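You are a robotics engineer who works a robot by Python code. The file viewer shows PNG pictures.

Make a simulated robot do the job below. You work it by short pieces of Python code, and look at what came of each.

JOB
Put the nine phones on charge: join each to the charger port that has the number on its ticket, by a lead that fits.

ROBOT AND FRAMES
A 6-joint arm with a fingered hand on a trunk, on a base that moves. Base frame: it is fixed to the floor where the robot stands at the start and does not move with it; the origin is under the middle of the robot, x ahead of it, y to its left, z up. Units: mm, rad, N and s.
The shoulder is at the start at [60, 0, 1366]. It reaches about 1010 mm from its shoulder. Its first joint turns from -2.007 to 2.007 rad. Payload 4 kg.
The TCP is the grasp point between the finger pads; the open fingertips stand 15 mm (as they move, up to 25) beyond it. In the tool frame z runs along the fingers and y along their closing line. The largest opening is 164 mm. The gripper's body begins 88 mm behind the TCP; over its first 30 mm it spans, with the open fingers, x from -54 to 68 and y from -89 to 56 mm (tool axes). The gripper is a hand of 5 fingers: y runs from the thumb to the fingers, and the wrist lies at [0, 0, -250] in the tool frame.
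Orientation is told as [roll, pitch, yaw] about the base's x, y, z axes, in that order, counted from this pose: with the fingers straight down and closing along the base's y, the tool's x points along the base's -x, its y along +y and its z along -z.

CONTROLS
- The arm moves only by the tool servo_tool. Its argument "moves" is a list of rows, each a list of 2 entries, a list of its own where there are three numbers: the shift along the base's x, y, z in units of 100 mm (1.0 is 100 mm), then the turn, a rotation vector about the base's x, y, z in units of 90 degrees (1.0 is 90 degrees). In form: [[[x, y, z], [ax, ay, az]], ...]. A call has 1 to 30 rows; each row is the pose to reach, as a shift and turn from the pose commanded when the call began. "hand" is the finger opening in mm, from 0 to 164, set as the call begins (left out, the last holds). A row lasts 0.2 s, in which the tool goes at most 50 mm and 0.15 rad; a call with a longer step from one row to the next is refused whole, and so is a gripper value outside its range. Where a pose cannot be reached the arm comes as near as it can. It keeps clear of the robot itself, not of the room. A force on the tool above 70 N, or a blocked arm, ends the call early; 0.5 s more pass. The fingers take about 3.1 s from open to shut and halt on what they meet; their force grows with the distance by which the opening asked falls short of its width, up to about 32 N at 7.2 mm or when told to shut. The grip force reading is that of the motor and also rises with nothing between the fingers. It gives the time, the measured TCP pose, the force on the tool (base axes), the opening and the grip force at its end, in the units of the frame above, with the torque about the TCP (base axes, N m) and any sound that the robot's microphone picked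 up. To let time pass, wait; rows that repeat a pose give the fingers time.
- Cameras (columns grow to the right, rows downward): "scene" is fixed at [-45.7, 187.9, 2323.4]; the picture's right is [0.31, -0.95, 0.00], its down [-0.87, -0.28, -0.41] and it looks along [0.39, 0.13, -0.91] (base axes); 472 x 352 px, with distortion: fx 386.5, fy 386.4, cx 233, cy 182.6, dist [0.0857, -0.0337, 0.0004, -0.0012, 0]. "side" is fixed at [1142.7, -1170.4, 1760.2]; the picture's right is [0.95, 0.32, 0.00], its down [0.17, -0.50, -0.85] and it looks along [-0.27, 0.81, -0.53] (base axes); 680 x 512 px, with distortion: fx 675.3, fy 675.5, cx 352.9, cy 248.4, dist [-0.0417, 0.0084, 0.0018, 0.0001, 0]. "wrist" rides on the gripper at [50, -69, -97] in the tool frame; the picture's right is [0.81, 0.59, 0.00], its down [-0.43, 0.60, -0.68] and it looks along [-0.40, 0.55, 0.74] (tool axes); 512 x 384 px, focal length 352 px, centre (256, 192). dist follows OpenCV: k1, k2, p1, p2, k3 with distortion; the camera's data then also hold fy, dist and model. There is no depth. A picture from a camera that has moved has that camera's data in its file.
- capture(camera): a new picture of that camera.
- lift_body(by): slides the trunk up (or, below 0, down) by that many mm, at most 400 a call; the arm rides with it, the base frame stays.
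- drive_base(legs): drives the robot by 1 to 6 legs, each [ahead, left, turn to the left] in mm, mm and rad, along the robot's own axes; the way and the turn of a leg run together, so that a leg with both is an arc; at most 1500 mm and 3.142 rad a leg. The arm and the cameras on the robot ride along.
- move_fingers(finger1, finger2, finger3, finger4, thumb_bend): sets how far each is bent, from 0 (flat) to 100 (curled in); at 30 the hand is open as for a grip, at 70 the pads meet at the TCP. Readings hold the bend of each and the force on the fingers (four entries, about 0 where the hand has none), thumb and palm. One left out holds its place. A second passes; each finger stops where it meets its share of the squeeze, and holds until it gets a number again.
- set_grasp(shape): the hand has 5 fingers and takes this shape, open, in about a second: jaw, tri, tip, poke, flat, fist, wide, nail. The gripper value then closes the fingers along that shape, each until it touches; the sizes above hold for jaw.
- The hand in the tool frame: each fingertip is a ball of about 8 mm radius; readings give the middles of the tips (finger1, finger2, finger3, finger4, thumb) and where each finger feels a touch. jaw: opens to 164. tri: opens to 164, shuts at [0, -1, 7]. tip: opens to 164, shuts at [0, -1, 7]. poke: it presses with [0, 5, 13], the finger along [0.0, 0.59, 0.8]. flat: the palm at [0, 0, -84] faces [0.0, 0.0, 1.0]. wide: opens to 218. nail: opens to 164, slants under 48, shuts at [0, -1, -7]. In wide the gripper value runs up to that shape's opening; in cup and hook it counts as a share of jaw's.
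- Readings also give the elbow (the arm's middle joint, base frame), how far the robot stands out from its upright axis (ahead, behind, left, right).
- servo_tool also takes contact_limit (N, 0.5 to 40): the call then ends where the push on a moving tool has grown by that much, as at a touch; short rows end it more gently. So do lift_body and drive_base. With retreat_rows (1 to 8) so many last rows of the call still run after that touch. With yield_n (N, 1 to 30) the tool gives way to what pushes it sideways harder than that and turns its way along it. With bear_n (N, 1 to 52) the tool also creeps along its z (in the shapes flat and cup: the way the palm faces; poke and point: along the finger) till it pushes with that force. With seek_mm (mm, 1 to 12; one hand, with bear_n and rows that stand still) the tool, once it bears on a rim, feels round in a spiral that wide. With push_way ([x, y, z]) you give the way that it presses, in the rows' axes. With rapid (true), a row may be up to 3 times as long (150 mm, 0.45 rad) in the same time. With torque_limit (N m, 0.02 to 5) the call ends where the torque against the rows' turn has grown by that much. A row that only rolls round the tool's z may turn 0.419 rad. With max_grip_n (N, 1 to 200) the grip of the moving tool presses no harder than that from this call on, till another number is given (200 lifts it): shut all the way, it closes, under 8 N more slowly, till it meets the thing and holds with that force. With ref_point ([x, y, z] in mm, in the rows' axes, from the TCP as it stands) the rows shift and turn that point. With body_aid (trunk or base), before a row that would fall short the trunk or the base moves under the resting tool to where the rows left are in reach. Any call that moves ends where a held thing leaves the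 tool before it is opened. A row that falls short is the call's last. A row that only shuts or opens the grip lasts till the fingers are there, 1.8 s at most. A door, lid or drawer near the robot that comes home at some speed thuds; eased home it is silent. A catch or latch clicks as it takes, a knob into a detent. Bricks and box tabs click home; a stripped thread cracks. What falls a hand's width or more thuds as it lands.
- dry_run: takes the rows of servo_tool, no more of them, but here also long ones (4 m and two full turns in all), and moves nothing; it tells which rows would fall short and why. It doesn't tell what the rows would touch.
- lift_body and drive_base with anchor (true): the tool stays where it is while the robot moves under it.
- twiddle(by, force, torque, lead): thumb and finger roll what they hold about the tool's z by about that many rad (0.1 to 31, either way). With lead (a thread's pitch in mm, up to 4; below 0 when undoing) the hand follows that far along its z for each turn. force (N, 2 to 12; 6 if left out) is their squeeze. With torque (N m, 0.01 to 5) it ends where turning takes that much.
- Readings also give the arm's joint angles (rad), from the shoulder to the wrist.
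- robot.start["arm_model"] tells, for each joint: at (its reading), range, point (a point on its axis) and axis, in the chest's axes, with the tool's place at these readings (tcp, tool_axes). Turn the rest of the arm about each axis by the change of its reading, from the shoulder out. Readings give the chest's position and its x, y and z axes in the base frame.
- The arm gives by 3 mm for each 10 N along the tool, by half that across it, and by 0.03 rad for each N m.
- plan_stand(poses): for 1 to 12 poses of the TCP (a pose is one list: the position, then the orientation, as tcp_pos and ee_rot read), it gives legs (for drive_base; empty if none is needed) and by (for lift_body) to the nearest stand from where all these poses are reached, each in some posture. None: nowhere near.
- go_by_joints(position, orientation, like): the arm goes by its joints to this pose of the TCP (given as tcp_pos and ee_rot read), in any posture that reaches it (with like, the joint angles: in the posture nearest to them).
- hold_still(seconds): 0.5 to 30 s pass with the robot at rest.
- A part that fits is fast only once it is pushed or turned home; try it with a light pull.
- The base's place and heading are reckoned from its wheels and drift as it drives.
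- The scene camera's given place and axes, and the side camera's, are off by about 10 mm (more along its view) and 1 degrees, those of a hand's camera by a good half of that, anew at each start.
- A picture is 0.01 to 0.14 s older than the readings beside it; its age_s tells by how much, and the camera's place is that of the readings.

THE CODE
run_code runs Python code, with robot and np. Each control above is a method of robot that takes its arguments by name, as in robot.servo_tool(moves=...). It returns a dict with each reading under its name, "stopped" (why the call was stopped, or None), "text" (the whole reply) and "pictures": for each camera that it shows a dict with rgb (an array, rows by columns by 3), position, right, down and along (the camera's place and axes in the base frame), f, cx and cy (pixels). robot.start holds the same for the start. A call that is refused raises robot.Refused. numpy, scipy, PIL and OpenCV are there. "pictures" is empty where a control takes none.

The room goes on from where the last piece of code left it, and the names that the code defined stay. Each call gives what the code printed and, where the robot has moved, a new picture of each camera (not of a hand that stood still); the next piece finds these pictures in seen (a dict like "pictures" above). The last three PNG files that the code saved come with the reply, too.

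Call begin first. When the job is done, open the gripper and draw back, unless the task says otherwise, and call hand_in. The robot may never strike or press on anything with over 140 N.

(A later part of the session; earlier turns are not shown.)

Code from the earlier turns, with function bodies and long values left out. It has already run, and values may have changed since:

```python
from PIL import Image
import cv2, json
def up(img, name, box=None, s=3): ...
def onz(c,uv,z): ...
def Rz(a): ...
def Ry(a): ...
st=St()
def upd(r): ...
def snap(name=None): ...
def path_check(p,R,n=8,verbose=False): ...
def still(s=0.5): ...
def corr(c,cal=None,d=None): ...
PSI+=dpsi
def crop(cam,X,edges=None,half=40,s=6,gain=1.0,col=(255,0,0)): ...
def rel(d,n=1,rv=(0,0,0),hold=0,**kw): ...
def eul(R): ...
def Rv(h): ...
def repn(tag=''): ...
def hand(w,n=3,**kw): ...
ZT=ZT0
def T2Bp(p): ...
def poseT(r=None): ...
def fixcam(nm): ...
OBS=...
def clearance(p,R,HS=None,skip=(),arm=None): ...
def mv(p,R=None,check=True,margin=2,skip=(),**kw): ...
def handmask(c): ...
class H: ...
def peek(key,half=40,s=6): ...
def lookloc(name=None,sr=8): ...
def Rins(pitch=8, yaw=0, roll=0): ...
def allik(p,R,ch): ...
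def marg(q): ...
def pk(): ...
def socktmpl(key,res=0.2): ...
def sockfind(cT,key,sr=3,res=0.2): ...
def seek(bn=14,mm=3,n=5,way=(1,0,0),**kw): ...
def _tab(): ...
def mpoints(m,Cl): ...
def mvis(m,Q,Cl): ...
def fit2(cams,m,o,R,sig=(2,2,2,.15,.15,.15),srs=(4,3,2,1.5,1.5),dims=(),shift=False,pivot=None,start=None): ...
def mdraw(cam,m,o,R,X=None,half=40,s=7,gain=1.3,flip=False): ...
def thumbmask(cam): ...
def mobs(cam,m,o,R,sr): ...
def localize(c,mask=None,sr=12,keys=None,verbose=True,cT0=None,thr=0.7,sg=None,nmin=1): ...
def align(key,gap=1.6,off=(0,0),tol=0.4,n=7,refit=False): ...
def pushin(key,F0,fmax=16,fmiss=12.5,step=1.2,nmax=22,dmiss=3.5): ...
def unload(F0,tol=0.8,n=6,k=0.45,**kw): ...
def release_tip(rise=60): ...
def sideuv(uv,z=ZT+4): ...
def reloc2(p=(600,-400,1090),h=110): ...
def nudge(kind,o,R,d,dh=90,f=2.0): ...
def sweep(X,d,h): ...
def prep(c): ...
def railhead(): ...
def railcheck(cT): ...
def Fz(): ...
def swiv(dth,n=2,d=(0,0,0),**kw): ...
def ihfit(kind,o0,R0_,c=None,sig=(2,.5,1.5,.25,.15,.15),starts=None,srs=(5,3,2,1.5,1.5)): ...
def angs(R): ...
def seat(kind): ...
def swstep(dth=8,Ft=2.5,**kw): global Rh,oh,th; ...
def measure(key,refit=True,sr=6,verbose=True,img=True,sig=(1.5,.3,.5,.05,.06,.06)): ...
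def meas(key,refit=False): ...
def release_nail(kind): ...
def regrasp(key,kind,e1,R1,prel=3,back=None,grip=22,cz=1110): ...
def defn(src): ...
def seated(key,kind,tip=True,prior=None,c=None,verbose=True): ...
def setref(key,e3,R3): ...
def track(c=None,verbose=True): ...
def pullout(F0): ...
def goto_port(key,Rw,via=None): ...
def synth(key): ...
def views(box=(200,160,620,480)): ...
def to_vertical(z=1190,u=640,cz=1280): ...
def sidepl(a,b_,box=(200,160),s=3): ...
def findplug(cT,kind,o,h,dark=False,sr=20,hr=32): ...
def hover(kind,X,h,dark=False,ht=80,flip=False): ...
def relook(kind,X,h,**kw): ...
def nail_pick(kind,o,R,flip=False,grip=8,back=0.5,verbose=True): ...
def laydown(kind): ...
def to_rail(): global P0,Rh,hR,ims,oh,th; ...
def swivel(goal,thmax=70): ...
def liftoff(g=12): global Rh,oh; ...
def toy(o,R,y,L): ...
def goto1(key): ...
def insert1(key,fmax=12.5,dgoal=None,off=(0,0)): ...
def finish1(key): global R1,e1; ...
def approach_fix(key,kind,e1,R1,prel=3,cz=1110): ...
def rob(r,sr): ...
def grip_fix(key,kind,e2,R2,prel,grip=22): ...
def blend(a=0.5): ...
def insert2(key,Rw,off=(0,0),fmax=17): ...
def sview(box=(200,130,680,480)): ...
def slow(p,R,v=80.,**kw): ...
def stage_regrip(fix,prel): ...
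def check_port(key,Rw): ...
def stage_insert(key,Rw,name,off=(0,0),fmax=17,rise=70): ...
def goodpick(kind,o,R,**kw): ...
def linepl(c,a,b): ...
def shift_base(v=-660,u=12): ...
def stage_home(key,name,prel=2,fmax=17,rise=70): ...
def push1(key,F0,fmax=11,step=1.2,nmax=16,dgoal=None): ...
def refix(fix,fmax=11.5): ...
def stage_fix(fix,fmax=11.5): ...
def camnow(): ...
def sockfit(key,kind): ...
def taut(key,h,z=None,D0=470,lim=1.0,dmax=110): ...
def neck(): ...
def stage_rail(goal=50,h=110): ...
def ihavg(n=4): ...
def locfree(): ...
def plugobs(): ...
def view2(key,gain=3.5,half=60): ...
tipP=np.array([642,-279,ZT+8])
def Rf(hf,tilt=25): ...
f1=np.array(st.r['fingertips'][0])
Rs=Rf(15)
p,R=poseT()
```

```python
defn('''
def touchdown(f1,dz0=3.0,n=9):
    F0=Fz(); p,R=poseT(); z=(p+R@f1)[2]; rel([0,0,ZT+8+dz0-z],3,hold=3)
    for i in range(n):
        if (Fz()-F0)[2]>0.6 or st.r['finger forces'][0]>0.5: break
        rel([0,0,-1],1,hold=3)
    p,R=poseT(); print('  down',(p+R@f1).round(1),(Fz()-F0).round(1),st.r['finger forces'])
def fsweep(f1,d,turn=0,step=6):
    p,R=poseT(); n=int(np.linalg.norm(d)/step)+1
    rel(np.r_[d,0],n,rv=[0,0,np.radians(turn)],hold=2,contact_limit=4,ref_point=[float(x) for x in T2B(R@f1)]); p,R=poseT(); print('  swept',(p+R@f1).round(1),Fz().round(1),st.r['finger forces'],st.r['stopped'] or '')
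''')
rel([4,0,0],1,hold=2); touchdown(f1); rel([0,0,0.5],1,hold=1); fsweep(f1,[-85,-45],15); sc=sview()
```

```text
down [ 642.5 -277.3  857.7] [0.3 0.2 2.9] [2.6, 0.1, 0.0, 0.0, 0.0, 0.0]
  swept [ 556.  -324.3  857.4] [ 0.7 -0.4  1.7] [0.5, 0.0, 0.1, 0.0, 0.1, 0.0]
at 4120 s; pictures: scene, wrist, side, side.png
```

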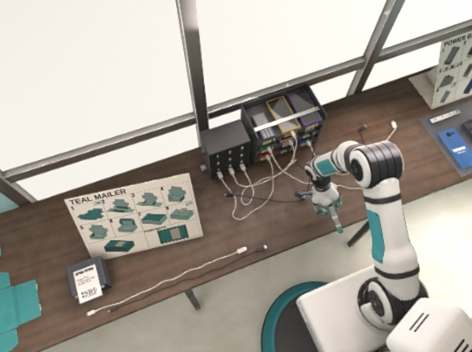

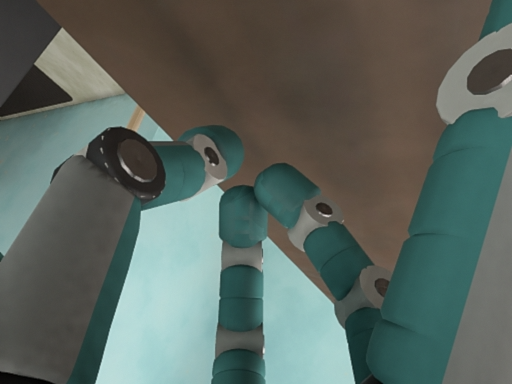

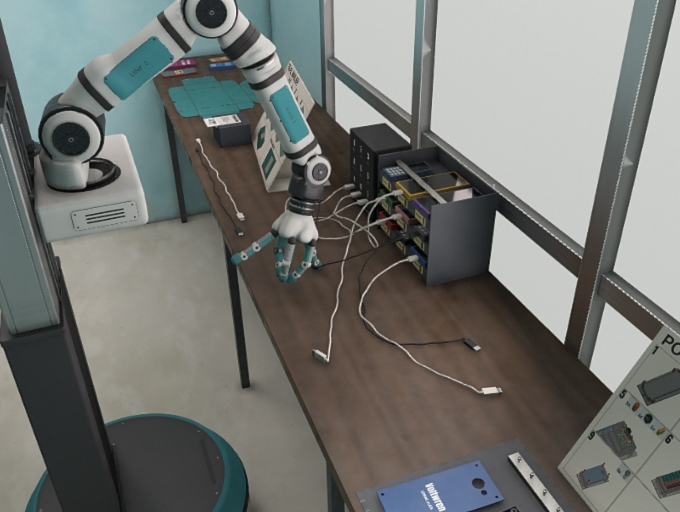

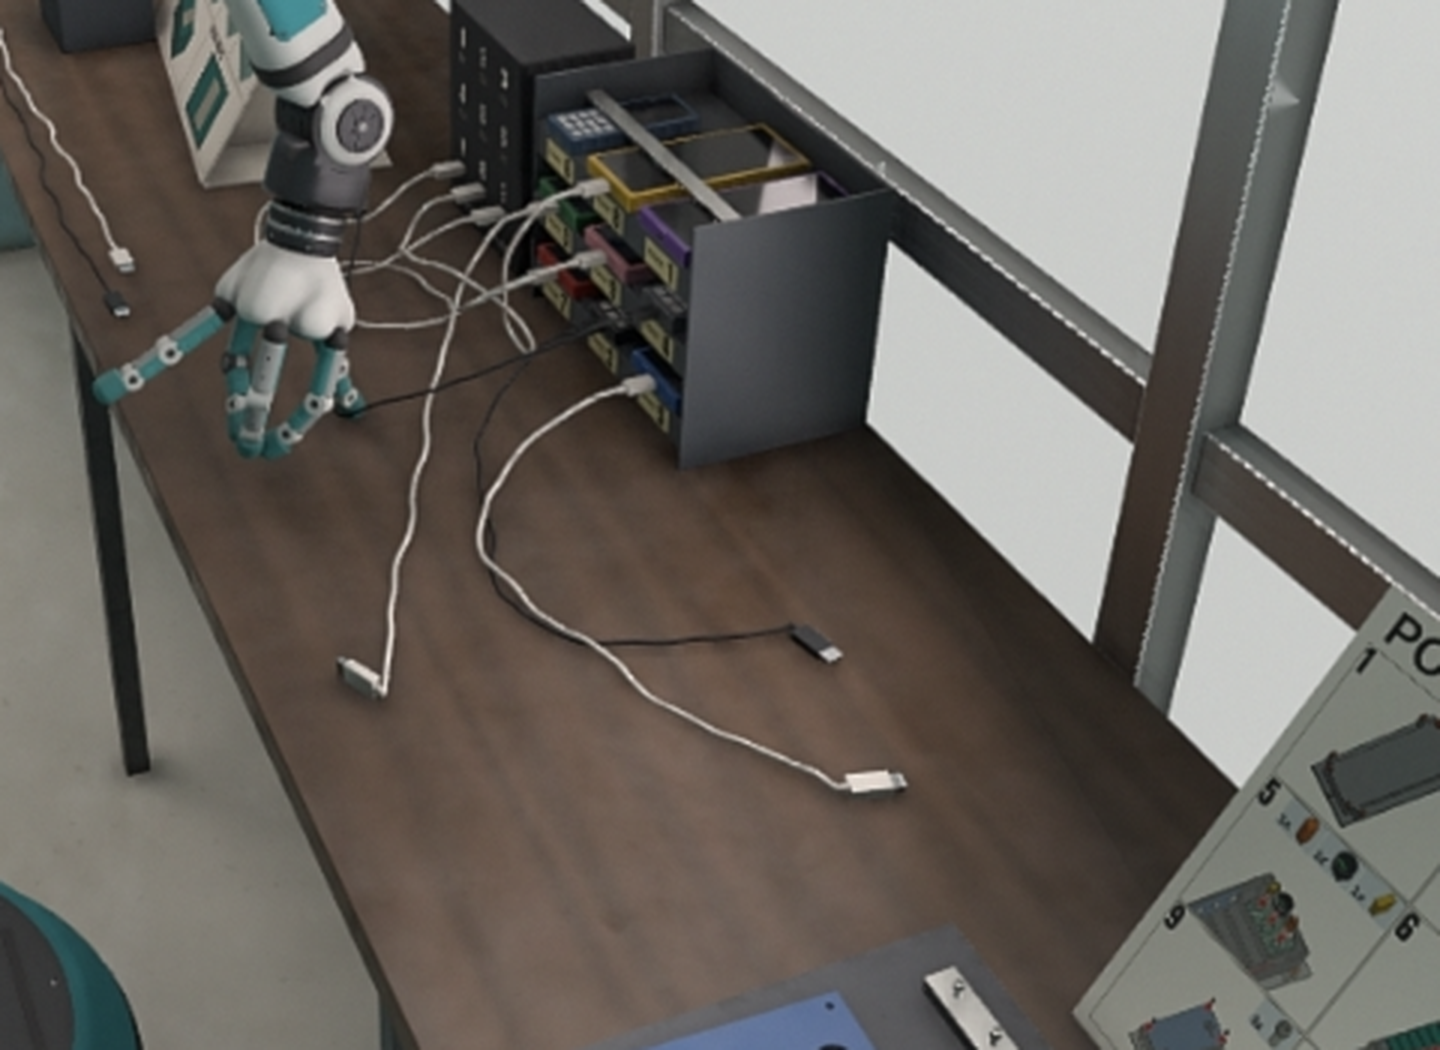

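```python
s2=fixcam('scene'); im=cv2.resize(s2['rgb'][140:260,190:350],None,fx=8,fy=8,interpolation=cv2.INTER_CUBIC); Image.fromarray((255*(im/255.)**(1/1.5)).astype(np.uint8)).save('sc.png')
```

```text
at 4120 s; pictures: sc.png
```

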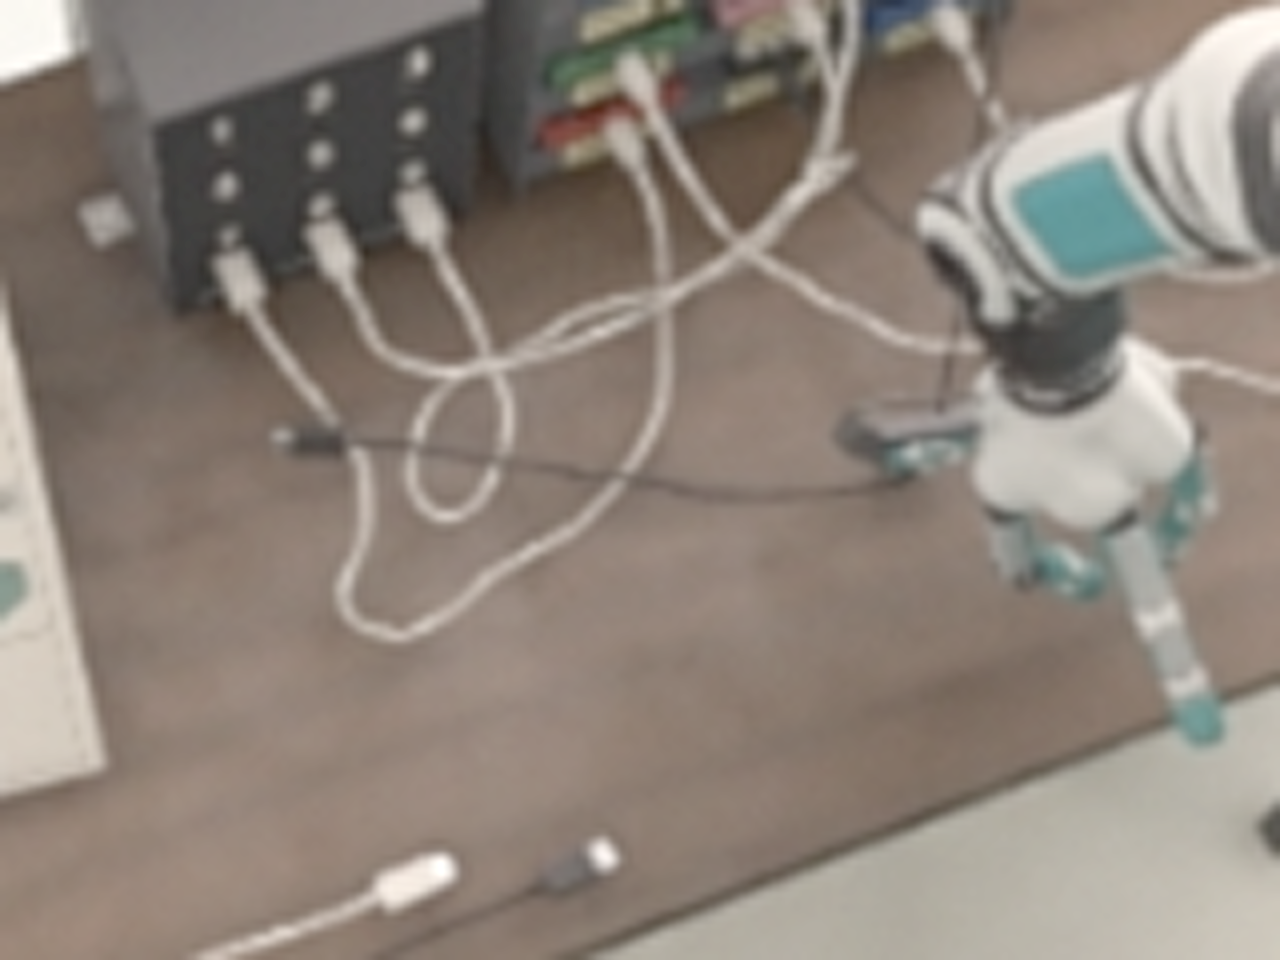

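```python
def scv(box=(190,140,350,260),s=8):
    s2=fixcam('scene'); im=cv2.resize(s2['rgb'][box[1]:box[3],box[0]:box[2]],None,fx=s,fy=s,interpolation=cv2.INTER_CUBIC); Image.fromarray((255*(im/255.)**(1/1.5)).astype(np.uint8)).save('sc.png'); return s2
fsweep(f1,[-55,-25],5); s2=scv()
```

```text
swept [ 503.5 -348.5  857.9] [ 1.6 -0.7  0.8] [0.0, 0.0, 0.0, 0.0, 0.0, 0.0]
at 4124 s; pictures: scene, wrist, side, sc.png
```

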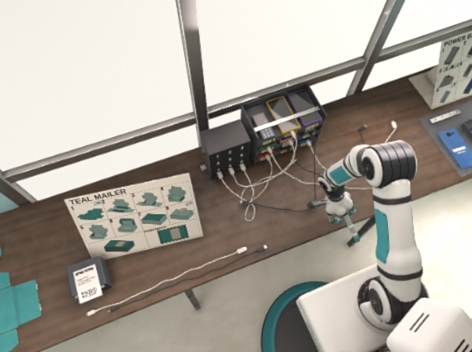

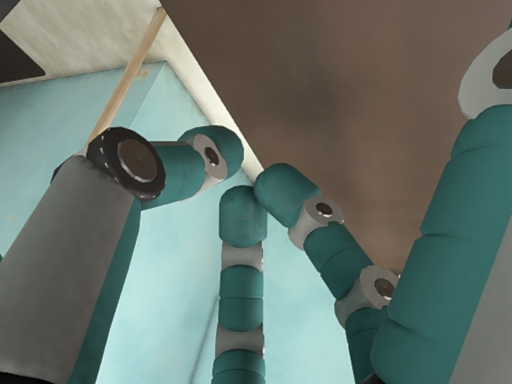

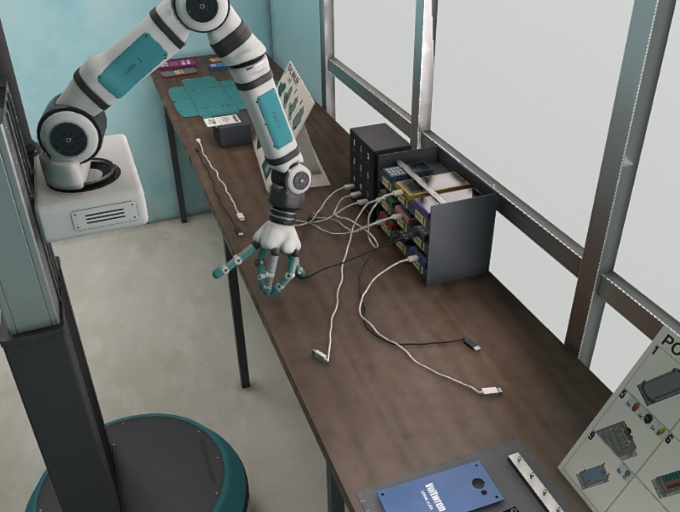

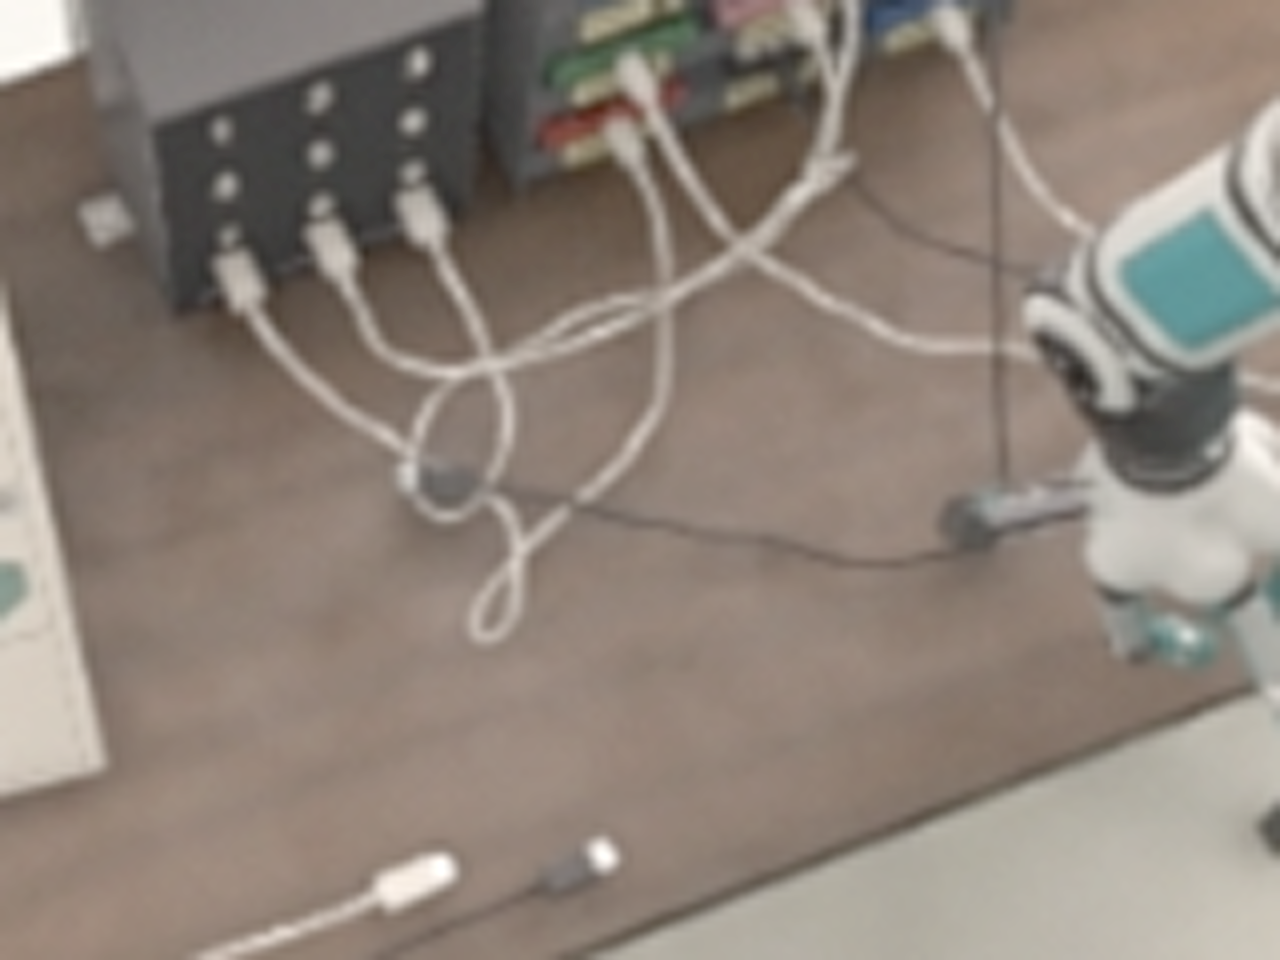

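```python
fsweep(f1,[-35,-60],10); s2=scv()
```

```text
swept [ 467.7 -410.4  856.7] [-0.  -0.1  0.6] [0.3, 0.0, 0.0, 0.0, 0.0, 0.0]
at 4128 s; pictures: scene, wrist, side, sc.png
```

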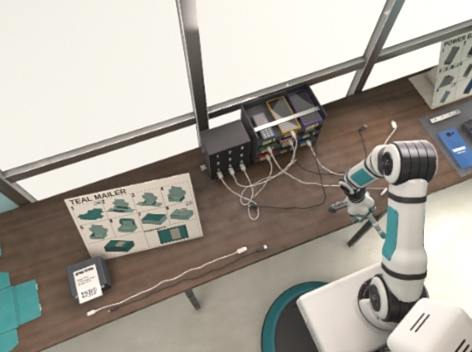

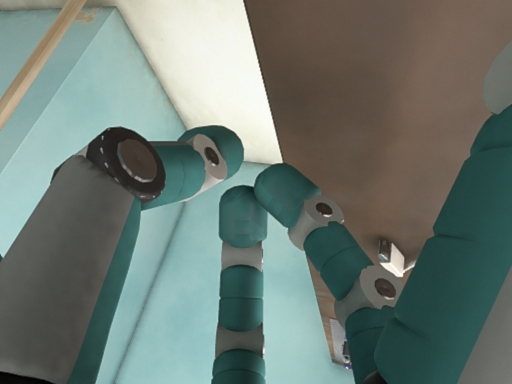

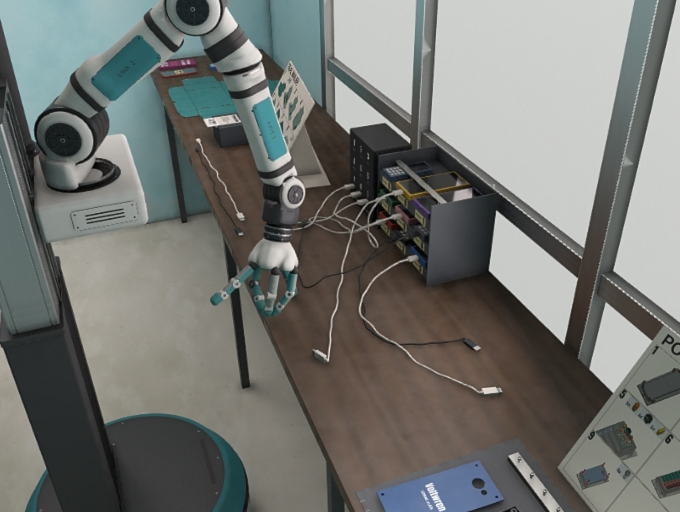

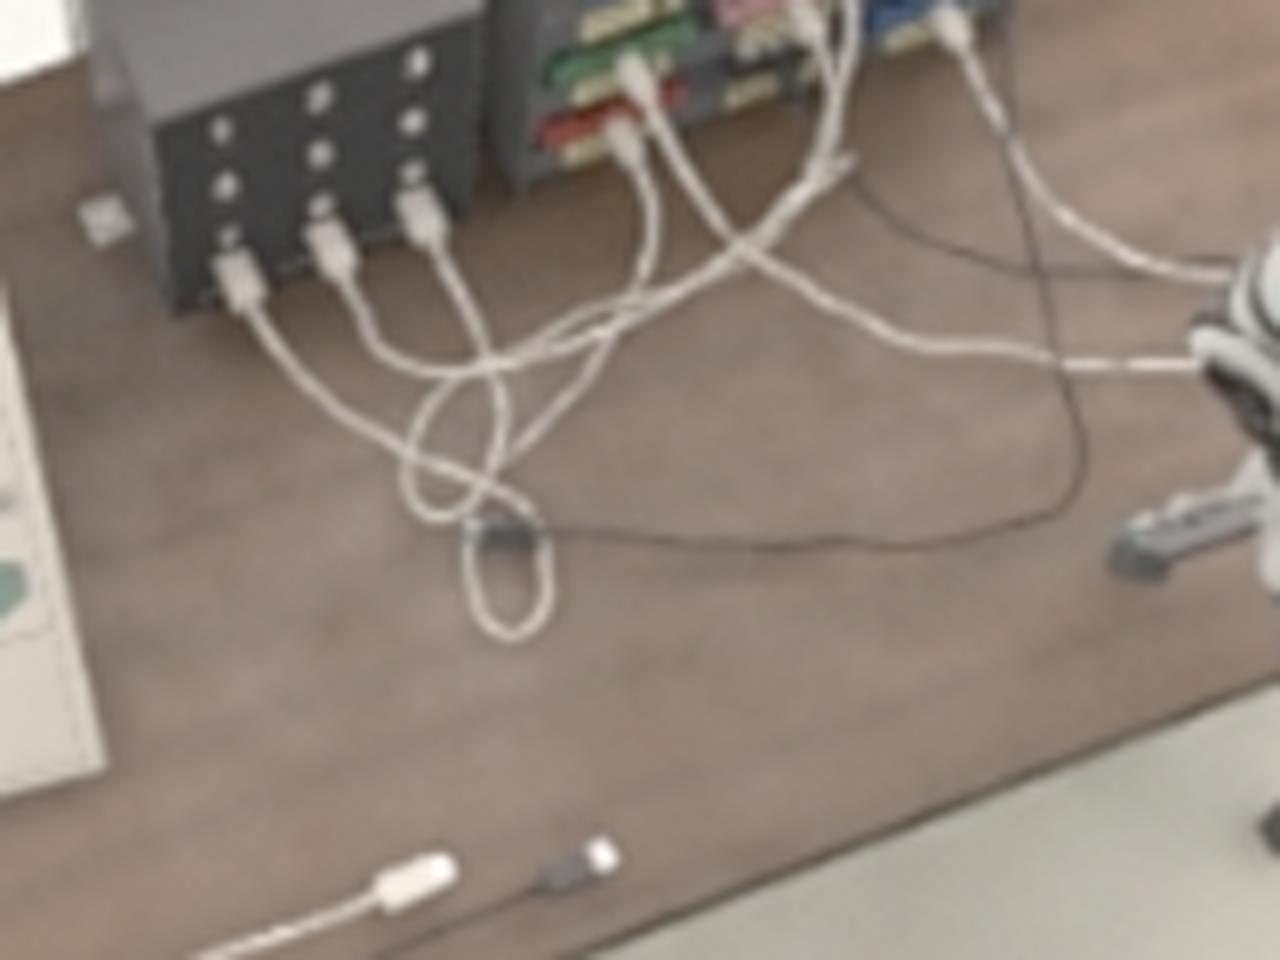

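```python
rel([0,0,60],3); mv([480,-380,1030],Rv(30)); upd(robot.set_grasp(shape='nail')); hand(70,3,max_grip_n=200)
Xp=onz(s2,(190+505/8,140+535/8),ZT+5); print(Xp)
Rt=Rv(70); mv(np.array([Xp[0],Xp[1],ZT+130])-Rt@np.array([-20,25,0])*[1,1,0],Rt); still(0.7); c=snap(); cT=corr(c); up(c['rgb'],'w.png',s=2); Image.fromarray(crop(cT,Xp,None,70,7,1.8)).save('ih.png')
```

```text
[ 594.71 -120.55  856.3 ]
at 4137 s; pictures: scene, wrist, side, w.png, ih.png
```

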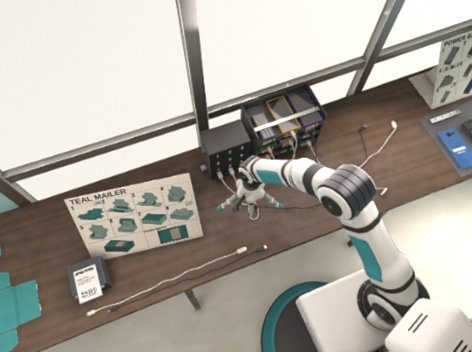

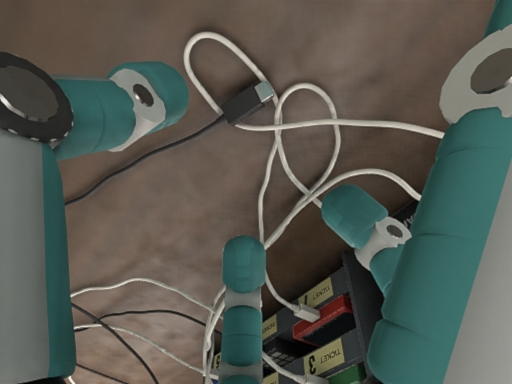

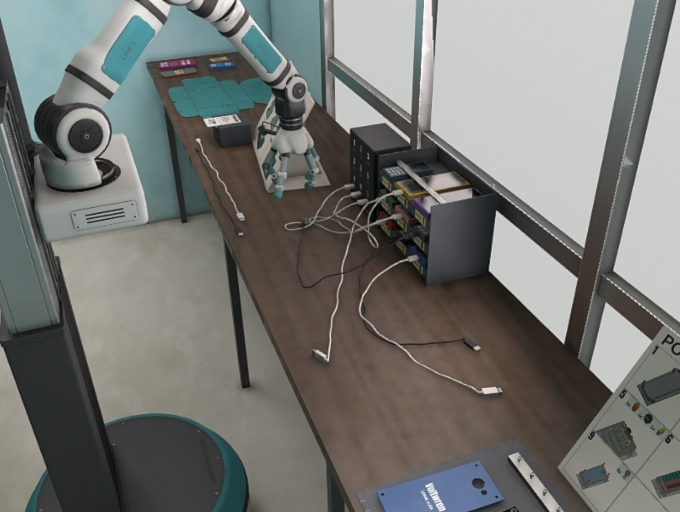

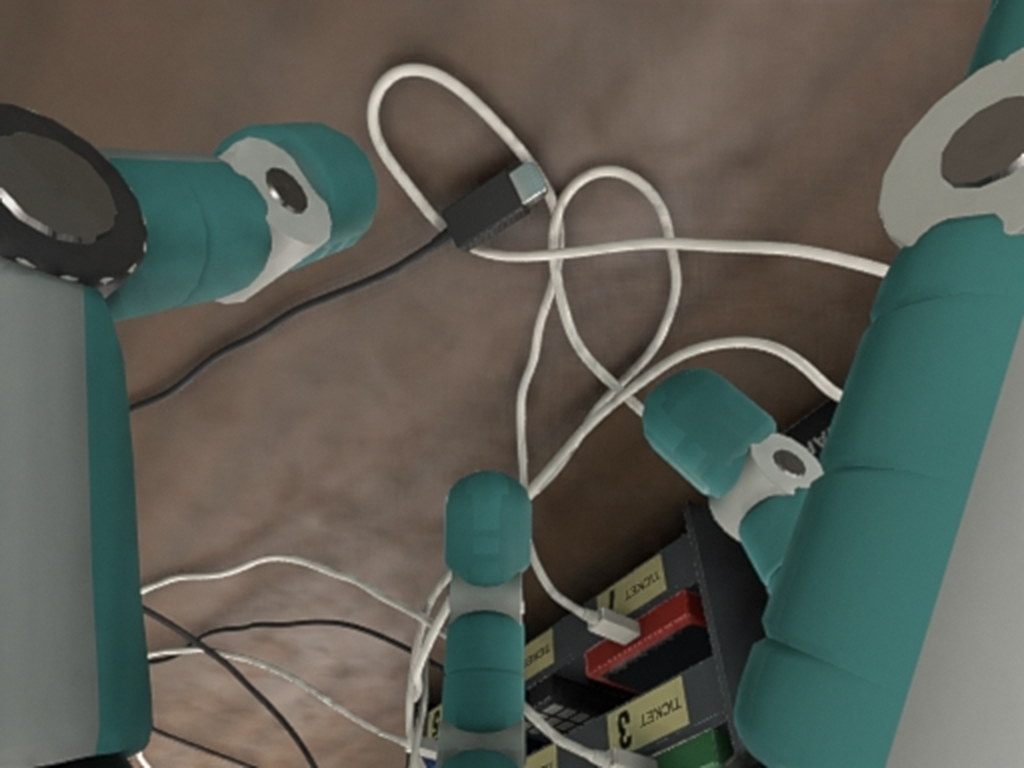

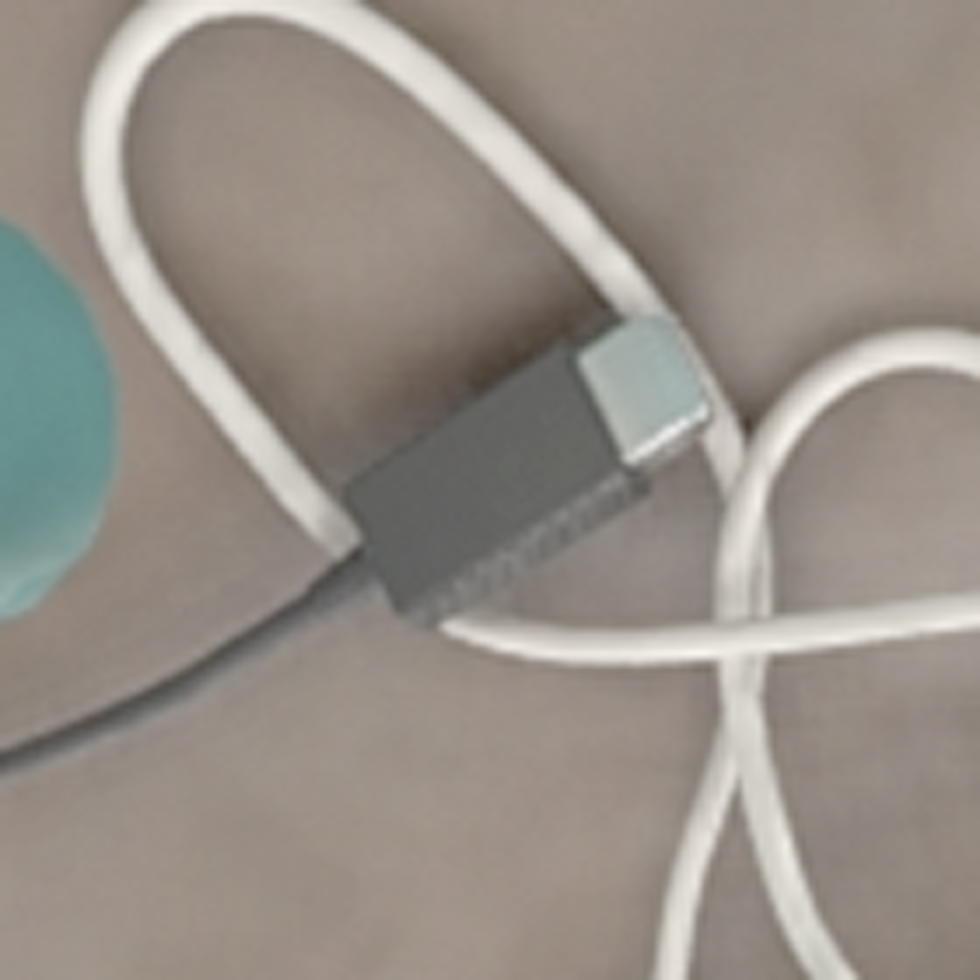

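```python
for uv in [(440,240),(330,297),(230,350),(150,400)]: print(onz(cT,np.array(uv)/2,ZT+2).round(0))
for uv in [(700,545),(850,543),(1000,528),(1080,470)]: print(onz(s2,(190+uv[0]/8,140+uv[1]/8),ZT+2).round(0))
upd(robot.set_grasp(shape='tip')); hand(10,6,max_grip_n=200); still(1.0); f1=np.array(st.r['fingertips'][0]); print(f1)
```

```text
[ 588. -140.  853.]
[ 565. -188.  853.]
[ 542. -237.  853.]
[ 523. -287.  853.]
[ 554. -210.  853.]
[ 526. -281.  853.]
[ 505. -355.  853.]
[ 518. -407.  853.]
[111.3 -36.1  -8.6]
at 4143 s; pictures: scene, wrist, side
```

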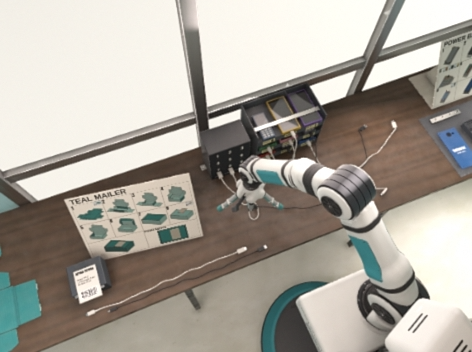

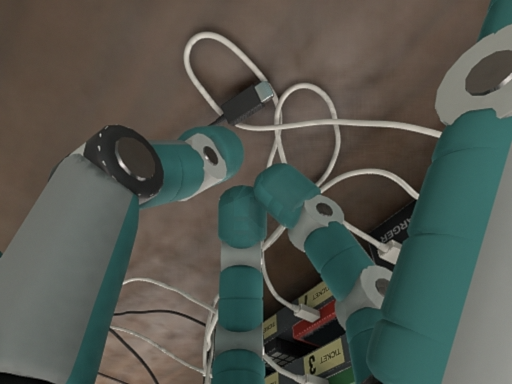

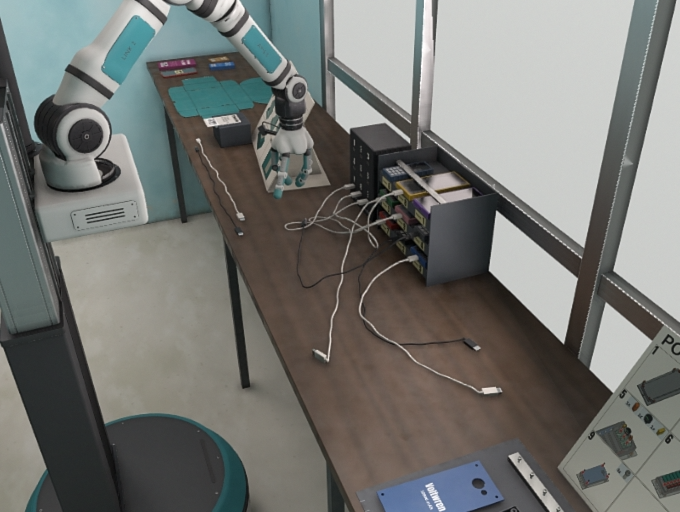

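```python
Rs=Rf(45); tipP=np.array([534,-385,ZT+8]); R_=Rf(55); p_=np.r_[428,-465,ZT+8]-R_@f1; print(p_.round(0),path_check(T2Bp(p_),Rz(PSI)@R_))
mv(tipP-Rs@f1+[-10,0,130],Rs); mv(tipP-Rs@f1+[0,0,25],Rs); still(0.6); touchdown(f1)
for i in range(3):
    fsweep(f1,[-35,-27],3); F_=Fz()[2]
    if F_<1.2: rel([0,0,-0.8],1,hold=2)
s2=scv()
```

```text
[ 365. -554.  901.] (np.float64(4.3455021344270224e-11), np.float64(0.16568557677395201), array([ 0.51,  0.73,  0.  ,  2.18, -1.02,  0.51,  1.41]))
  down [ 533.9 -387.2  855.9] [0.4 0.4 0.5] [0.6, 0.0, 0.0, 0.0, 0.0, 0.0]
  swept [ 499.6 -412.   856.6] [ 1.9 -0.1  0.5] [0.0, 0.0, 0.1, 0.0, 0.0, 0.0] 
Traceback (most recent call last):
  File "code330", line 4, in <module>
    fsweep(f1,[-35,-27],3); F_=Fz()[2]
    ~~~~~~^^^^^^^^^^^^^^^^
  File "code136", line 3, in Fz
    def Fz(): return B2T(st.r['mean force'])
                         ~~~~^^^^^^^^^^^^^^
KeyError: 'mean force'
at 4159 s; pictures: scene, wrist, side
```

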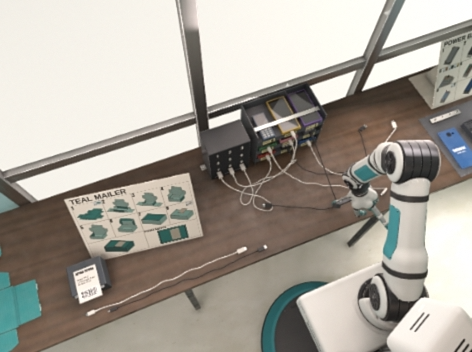

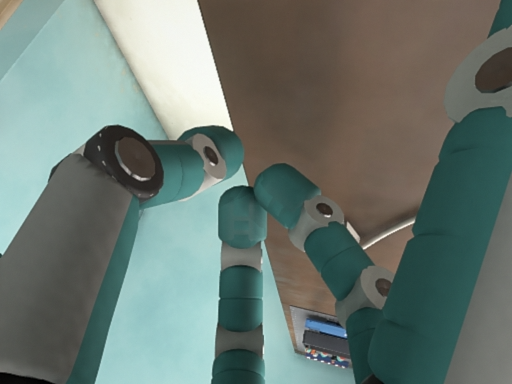

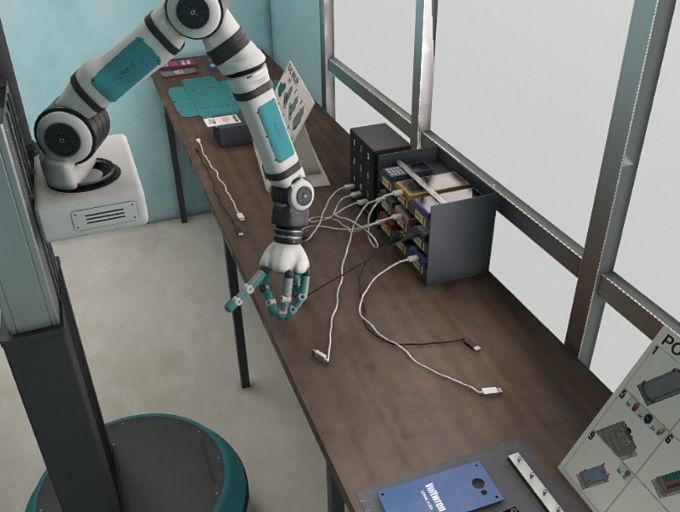

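```python
print(st.r['stopped']); still(0.6); p,R=poseT(); print((p+R@f1).round(1)); repn(); s2=scv()
```

```text
stopped in row 7: the force on the tool changed by as much as was asked; the commanded pose now lies on the row's line, as far along as the tool got
[ 478.8 -427.8  856. ]
 p [ 407.89 -511.86  896.86] w 11.2 gf 0.1 ff [0.1, 0.0, 0.0, 0.1, 0.0, 0.0] F [ 0.51 -0.34 -0.04] tips [8.6, 9.8, 5.5] [-8.2, 10.2, 7.0] [-0.3, -13.3, 6.4] []
at 4161 s; pictures: scene, wrist, side, sc.png
```

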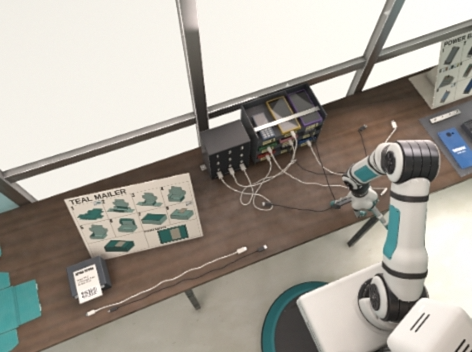

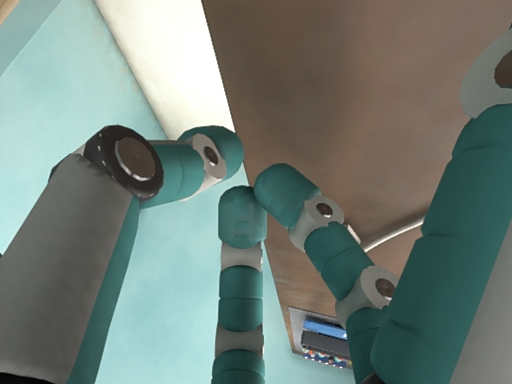

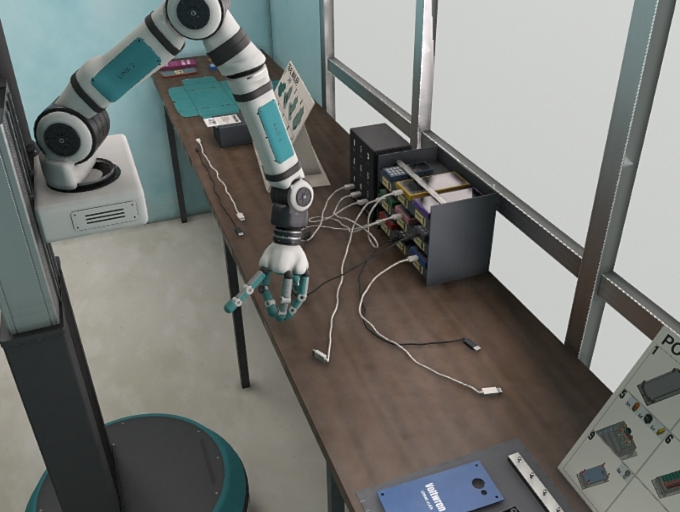

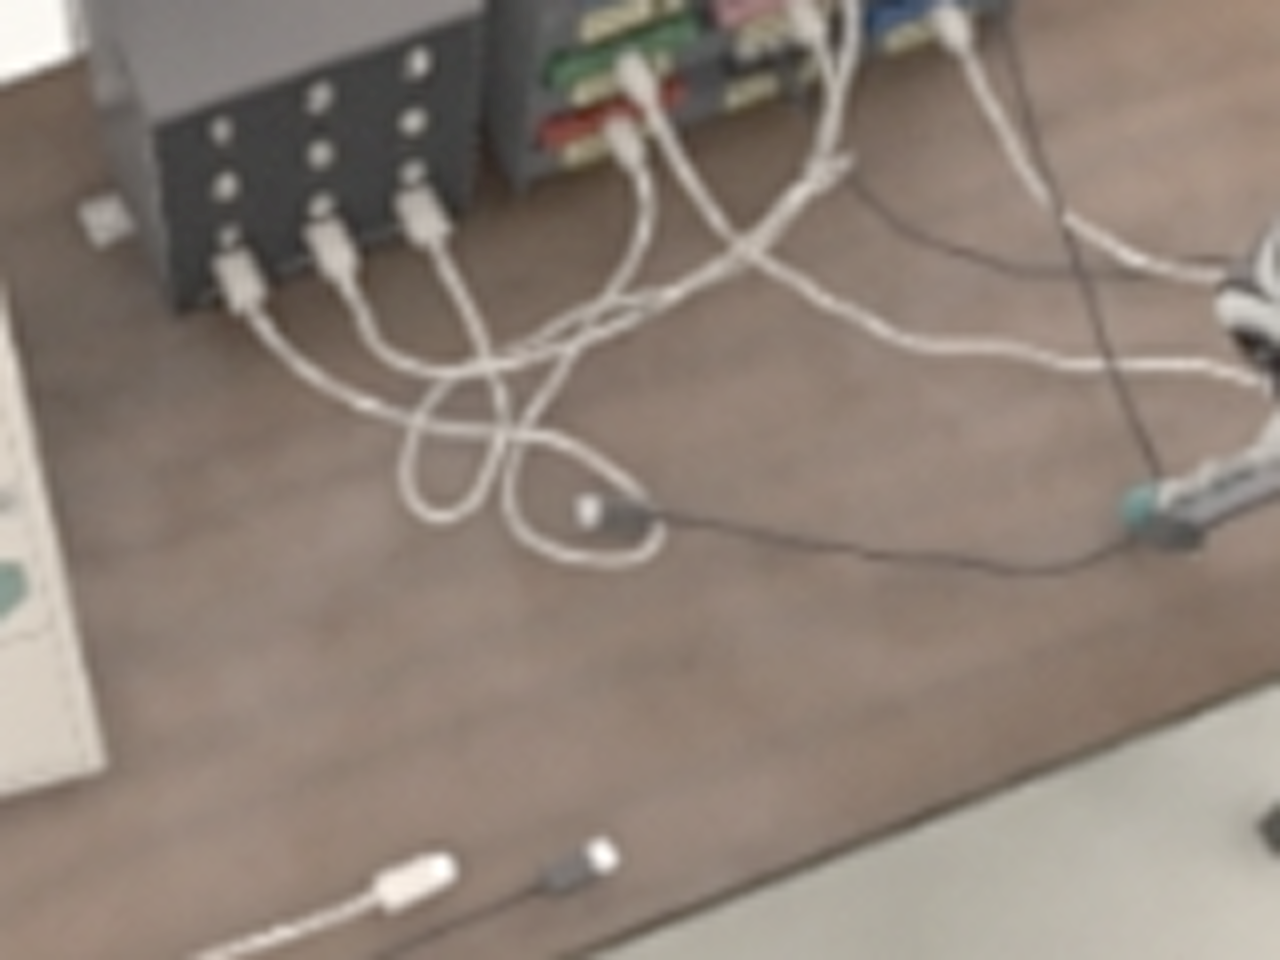

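```python
rel([8,6,10],2); rel([0,0,60],3); mv([480,-380,1030],Rv(30)); upd(robot.set_grasp(shape='nail')); hand(70,3,max_grip_n=200)
Xp=onz(s2,(190+615/8,140+512/8),ZT+5); print(Xp)
Rt=Rv(65); mv(np.array([Xp[0],Xp[1],ZT+85])-Rt@np.array([-20,25,0])*[1,1,0],Rt); still(0.7); o,R=relook('A',Xp,65); cT=H.cT; up(cT['rgb'],'w.png',s=2); Image.fromarray(H.im).save('ih.png'); print(eul(R))
```

```text
[ 585.13 -177.28  856.3 ]
plug [ 588.1 -166.8  855. ] 63.5 73 0.74 29.6
[ 0.48  0.23 63.51]
at 4171 s; pictures: scene, wrist, side, w.png, ih.png
```

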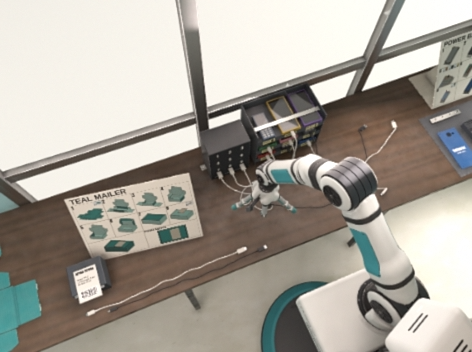

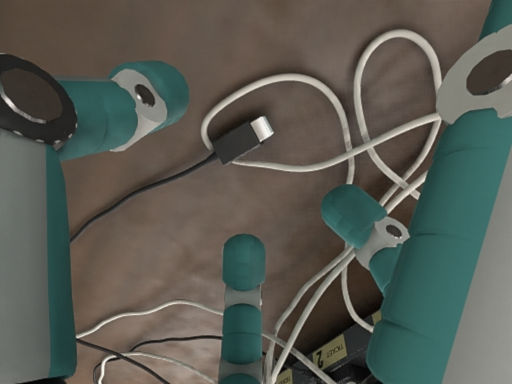

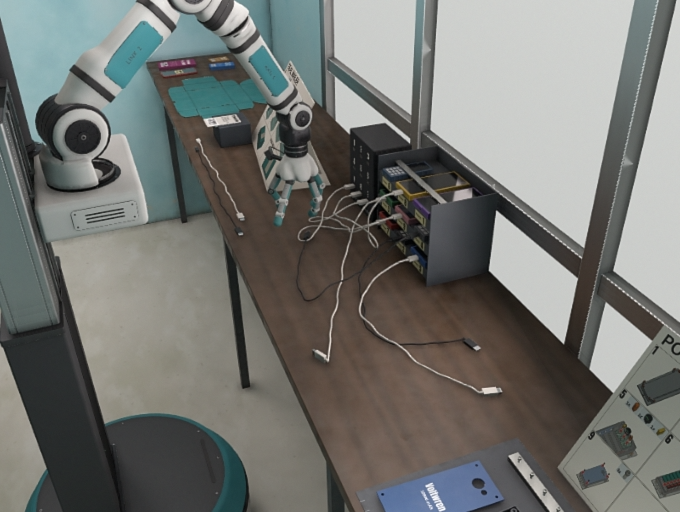

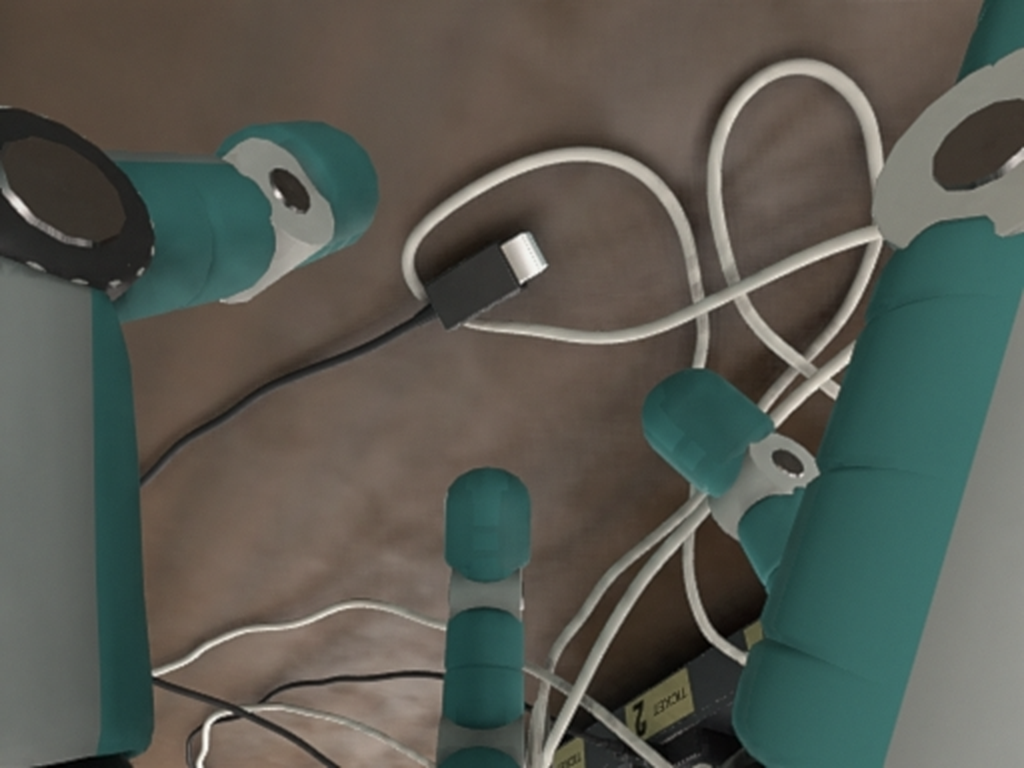

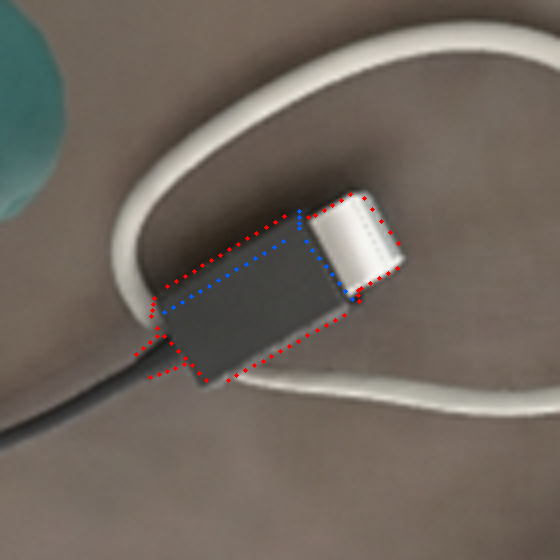

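```python
ok=nail_pick('A',o,R,back=-3.5); print(ok); c=snap(); up(c['rgb'],'w.png',s=2)
```

```text
picked p [ 582.54 -175.13  876.26] w 10.5 gf 7.4 ff [0.0, 2.6, 3.9, 0.0, 4.7, 0.0] F [0.24 0.13 0.09] tips [7.4, 10.7, -9.1] [-7.2, 9.1, -9.4] [0.1, -10.6, -8.8] [[5.0, 5.1, -7.3], [-5.3, 3.8, -5.9], [-2.1, -5.5, -5.6]] 
False
at 4182 s; pictures: scene, wrist, side, w.png
```

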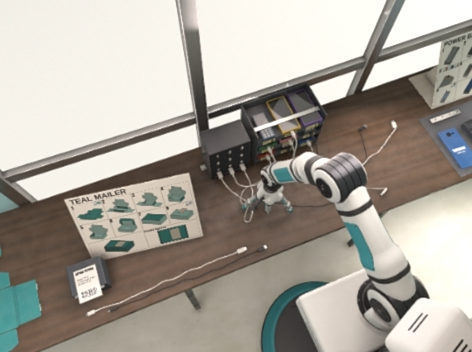

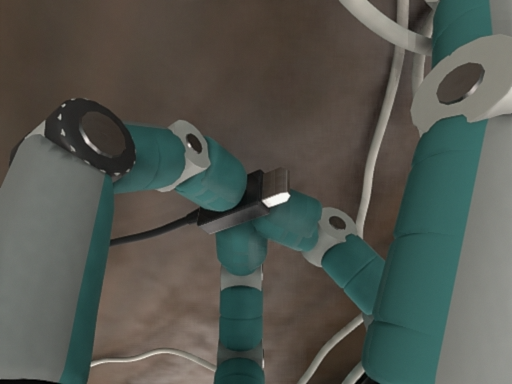

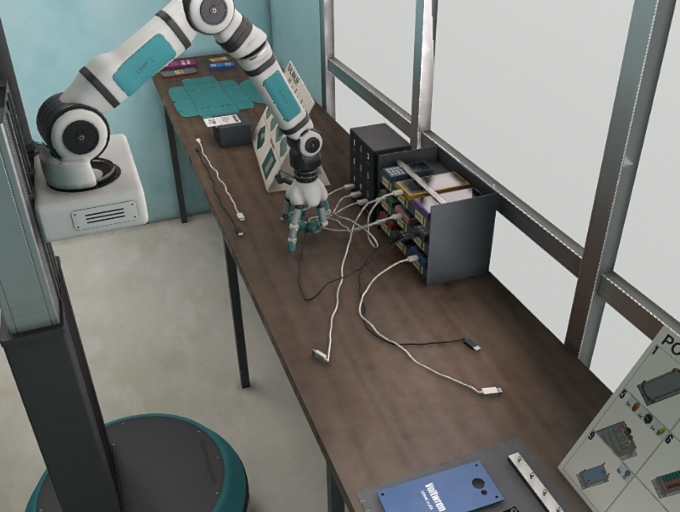

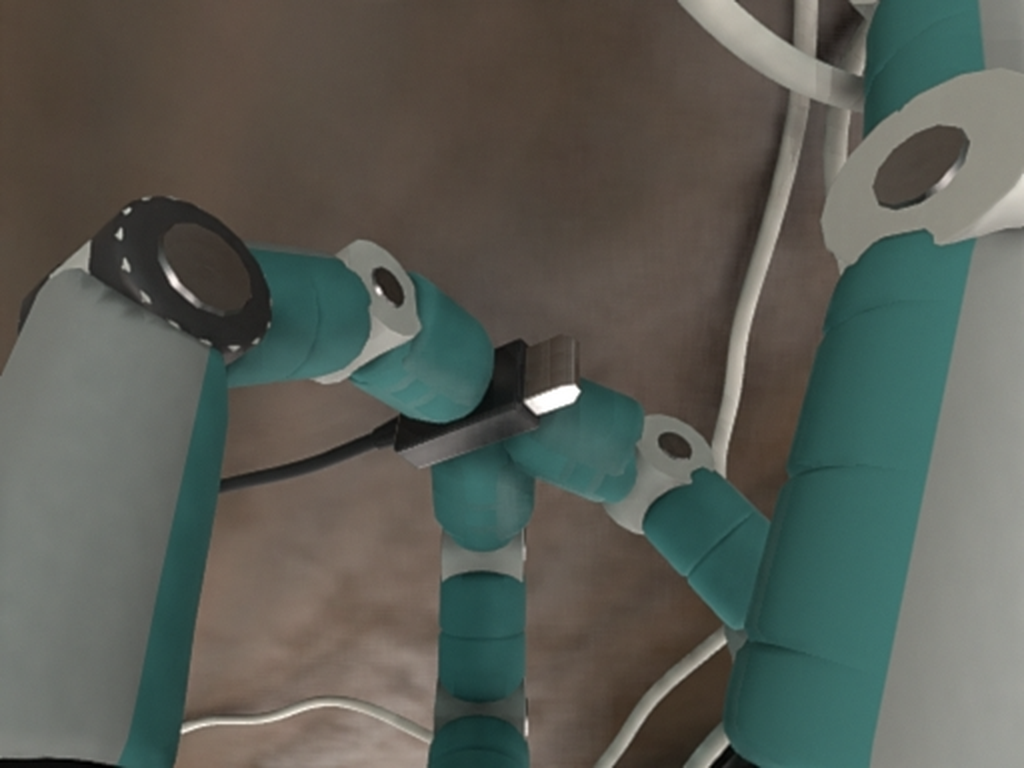

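```python
s2=scv(box=(215,160,305,240),s=12); sc=fixcam('side'); up(sc['rgb'],'side.png',box=(260,150,400,280),s=7); print(st.r['fingertips'])
```

```text
[[90.2, -29.1, 4.9], [7.4, 10.7, -9.1], [-7.2, 9.1, -9.4], [-89.6, -29.4, 5.3], [0.1, -10.6, -8.8]]
at 4182 s; pictures: sc.png, side.png
```

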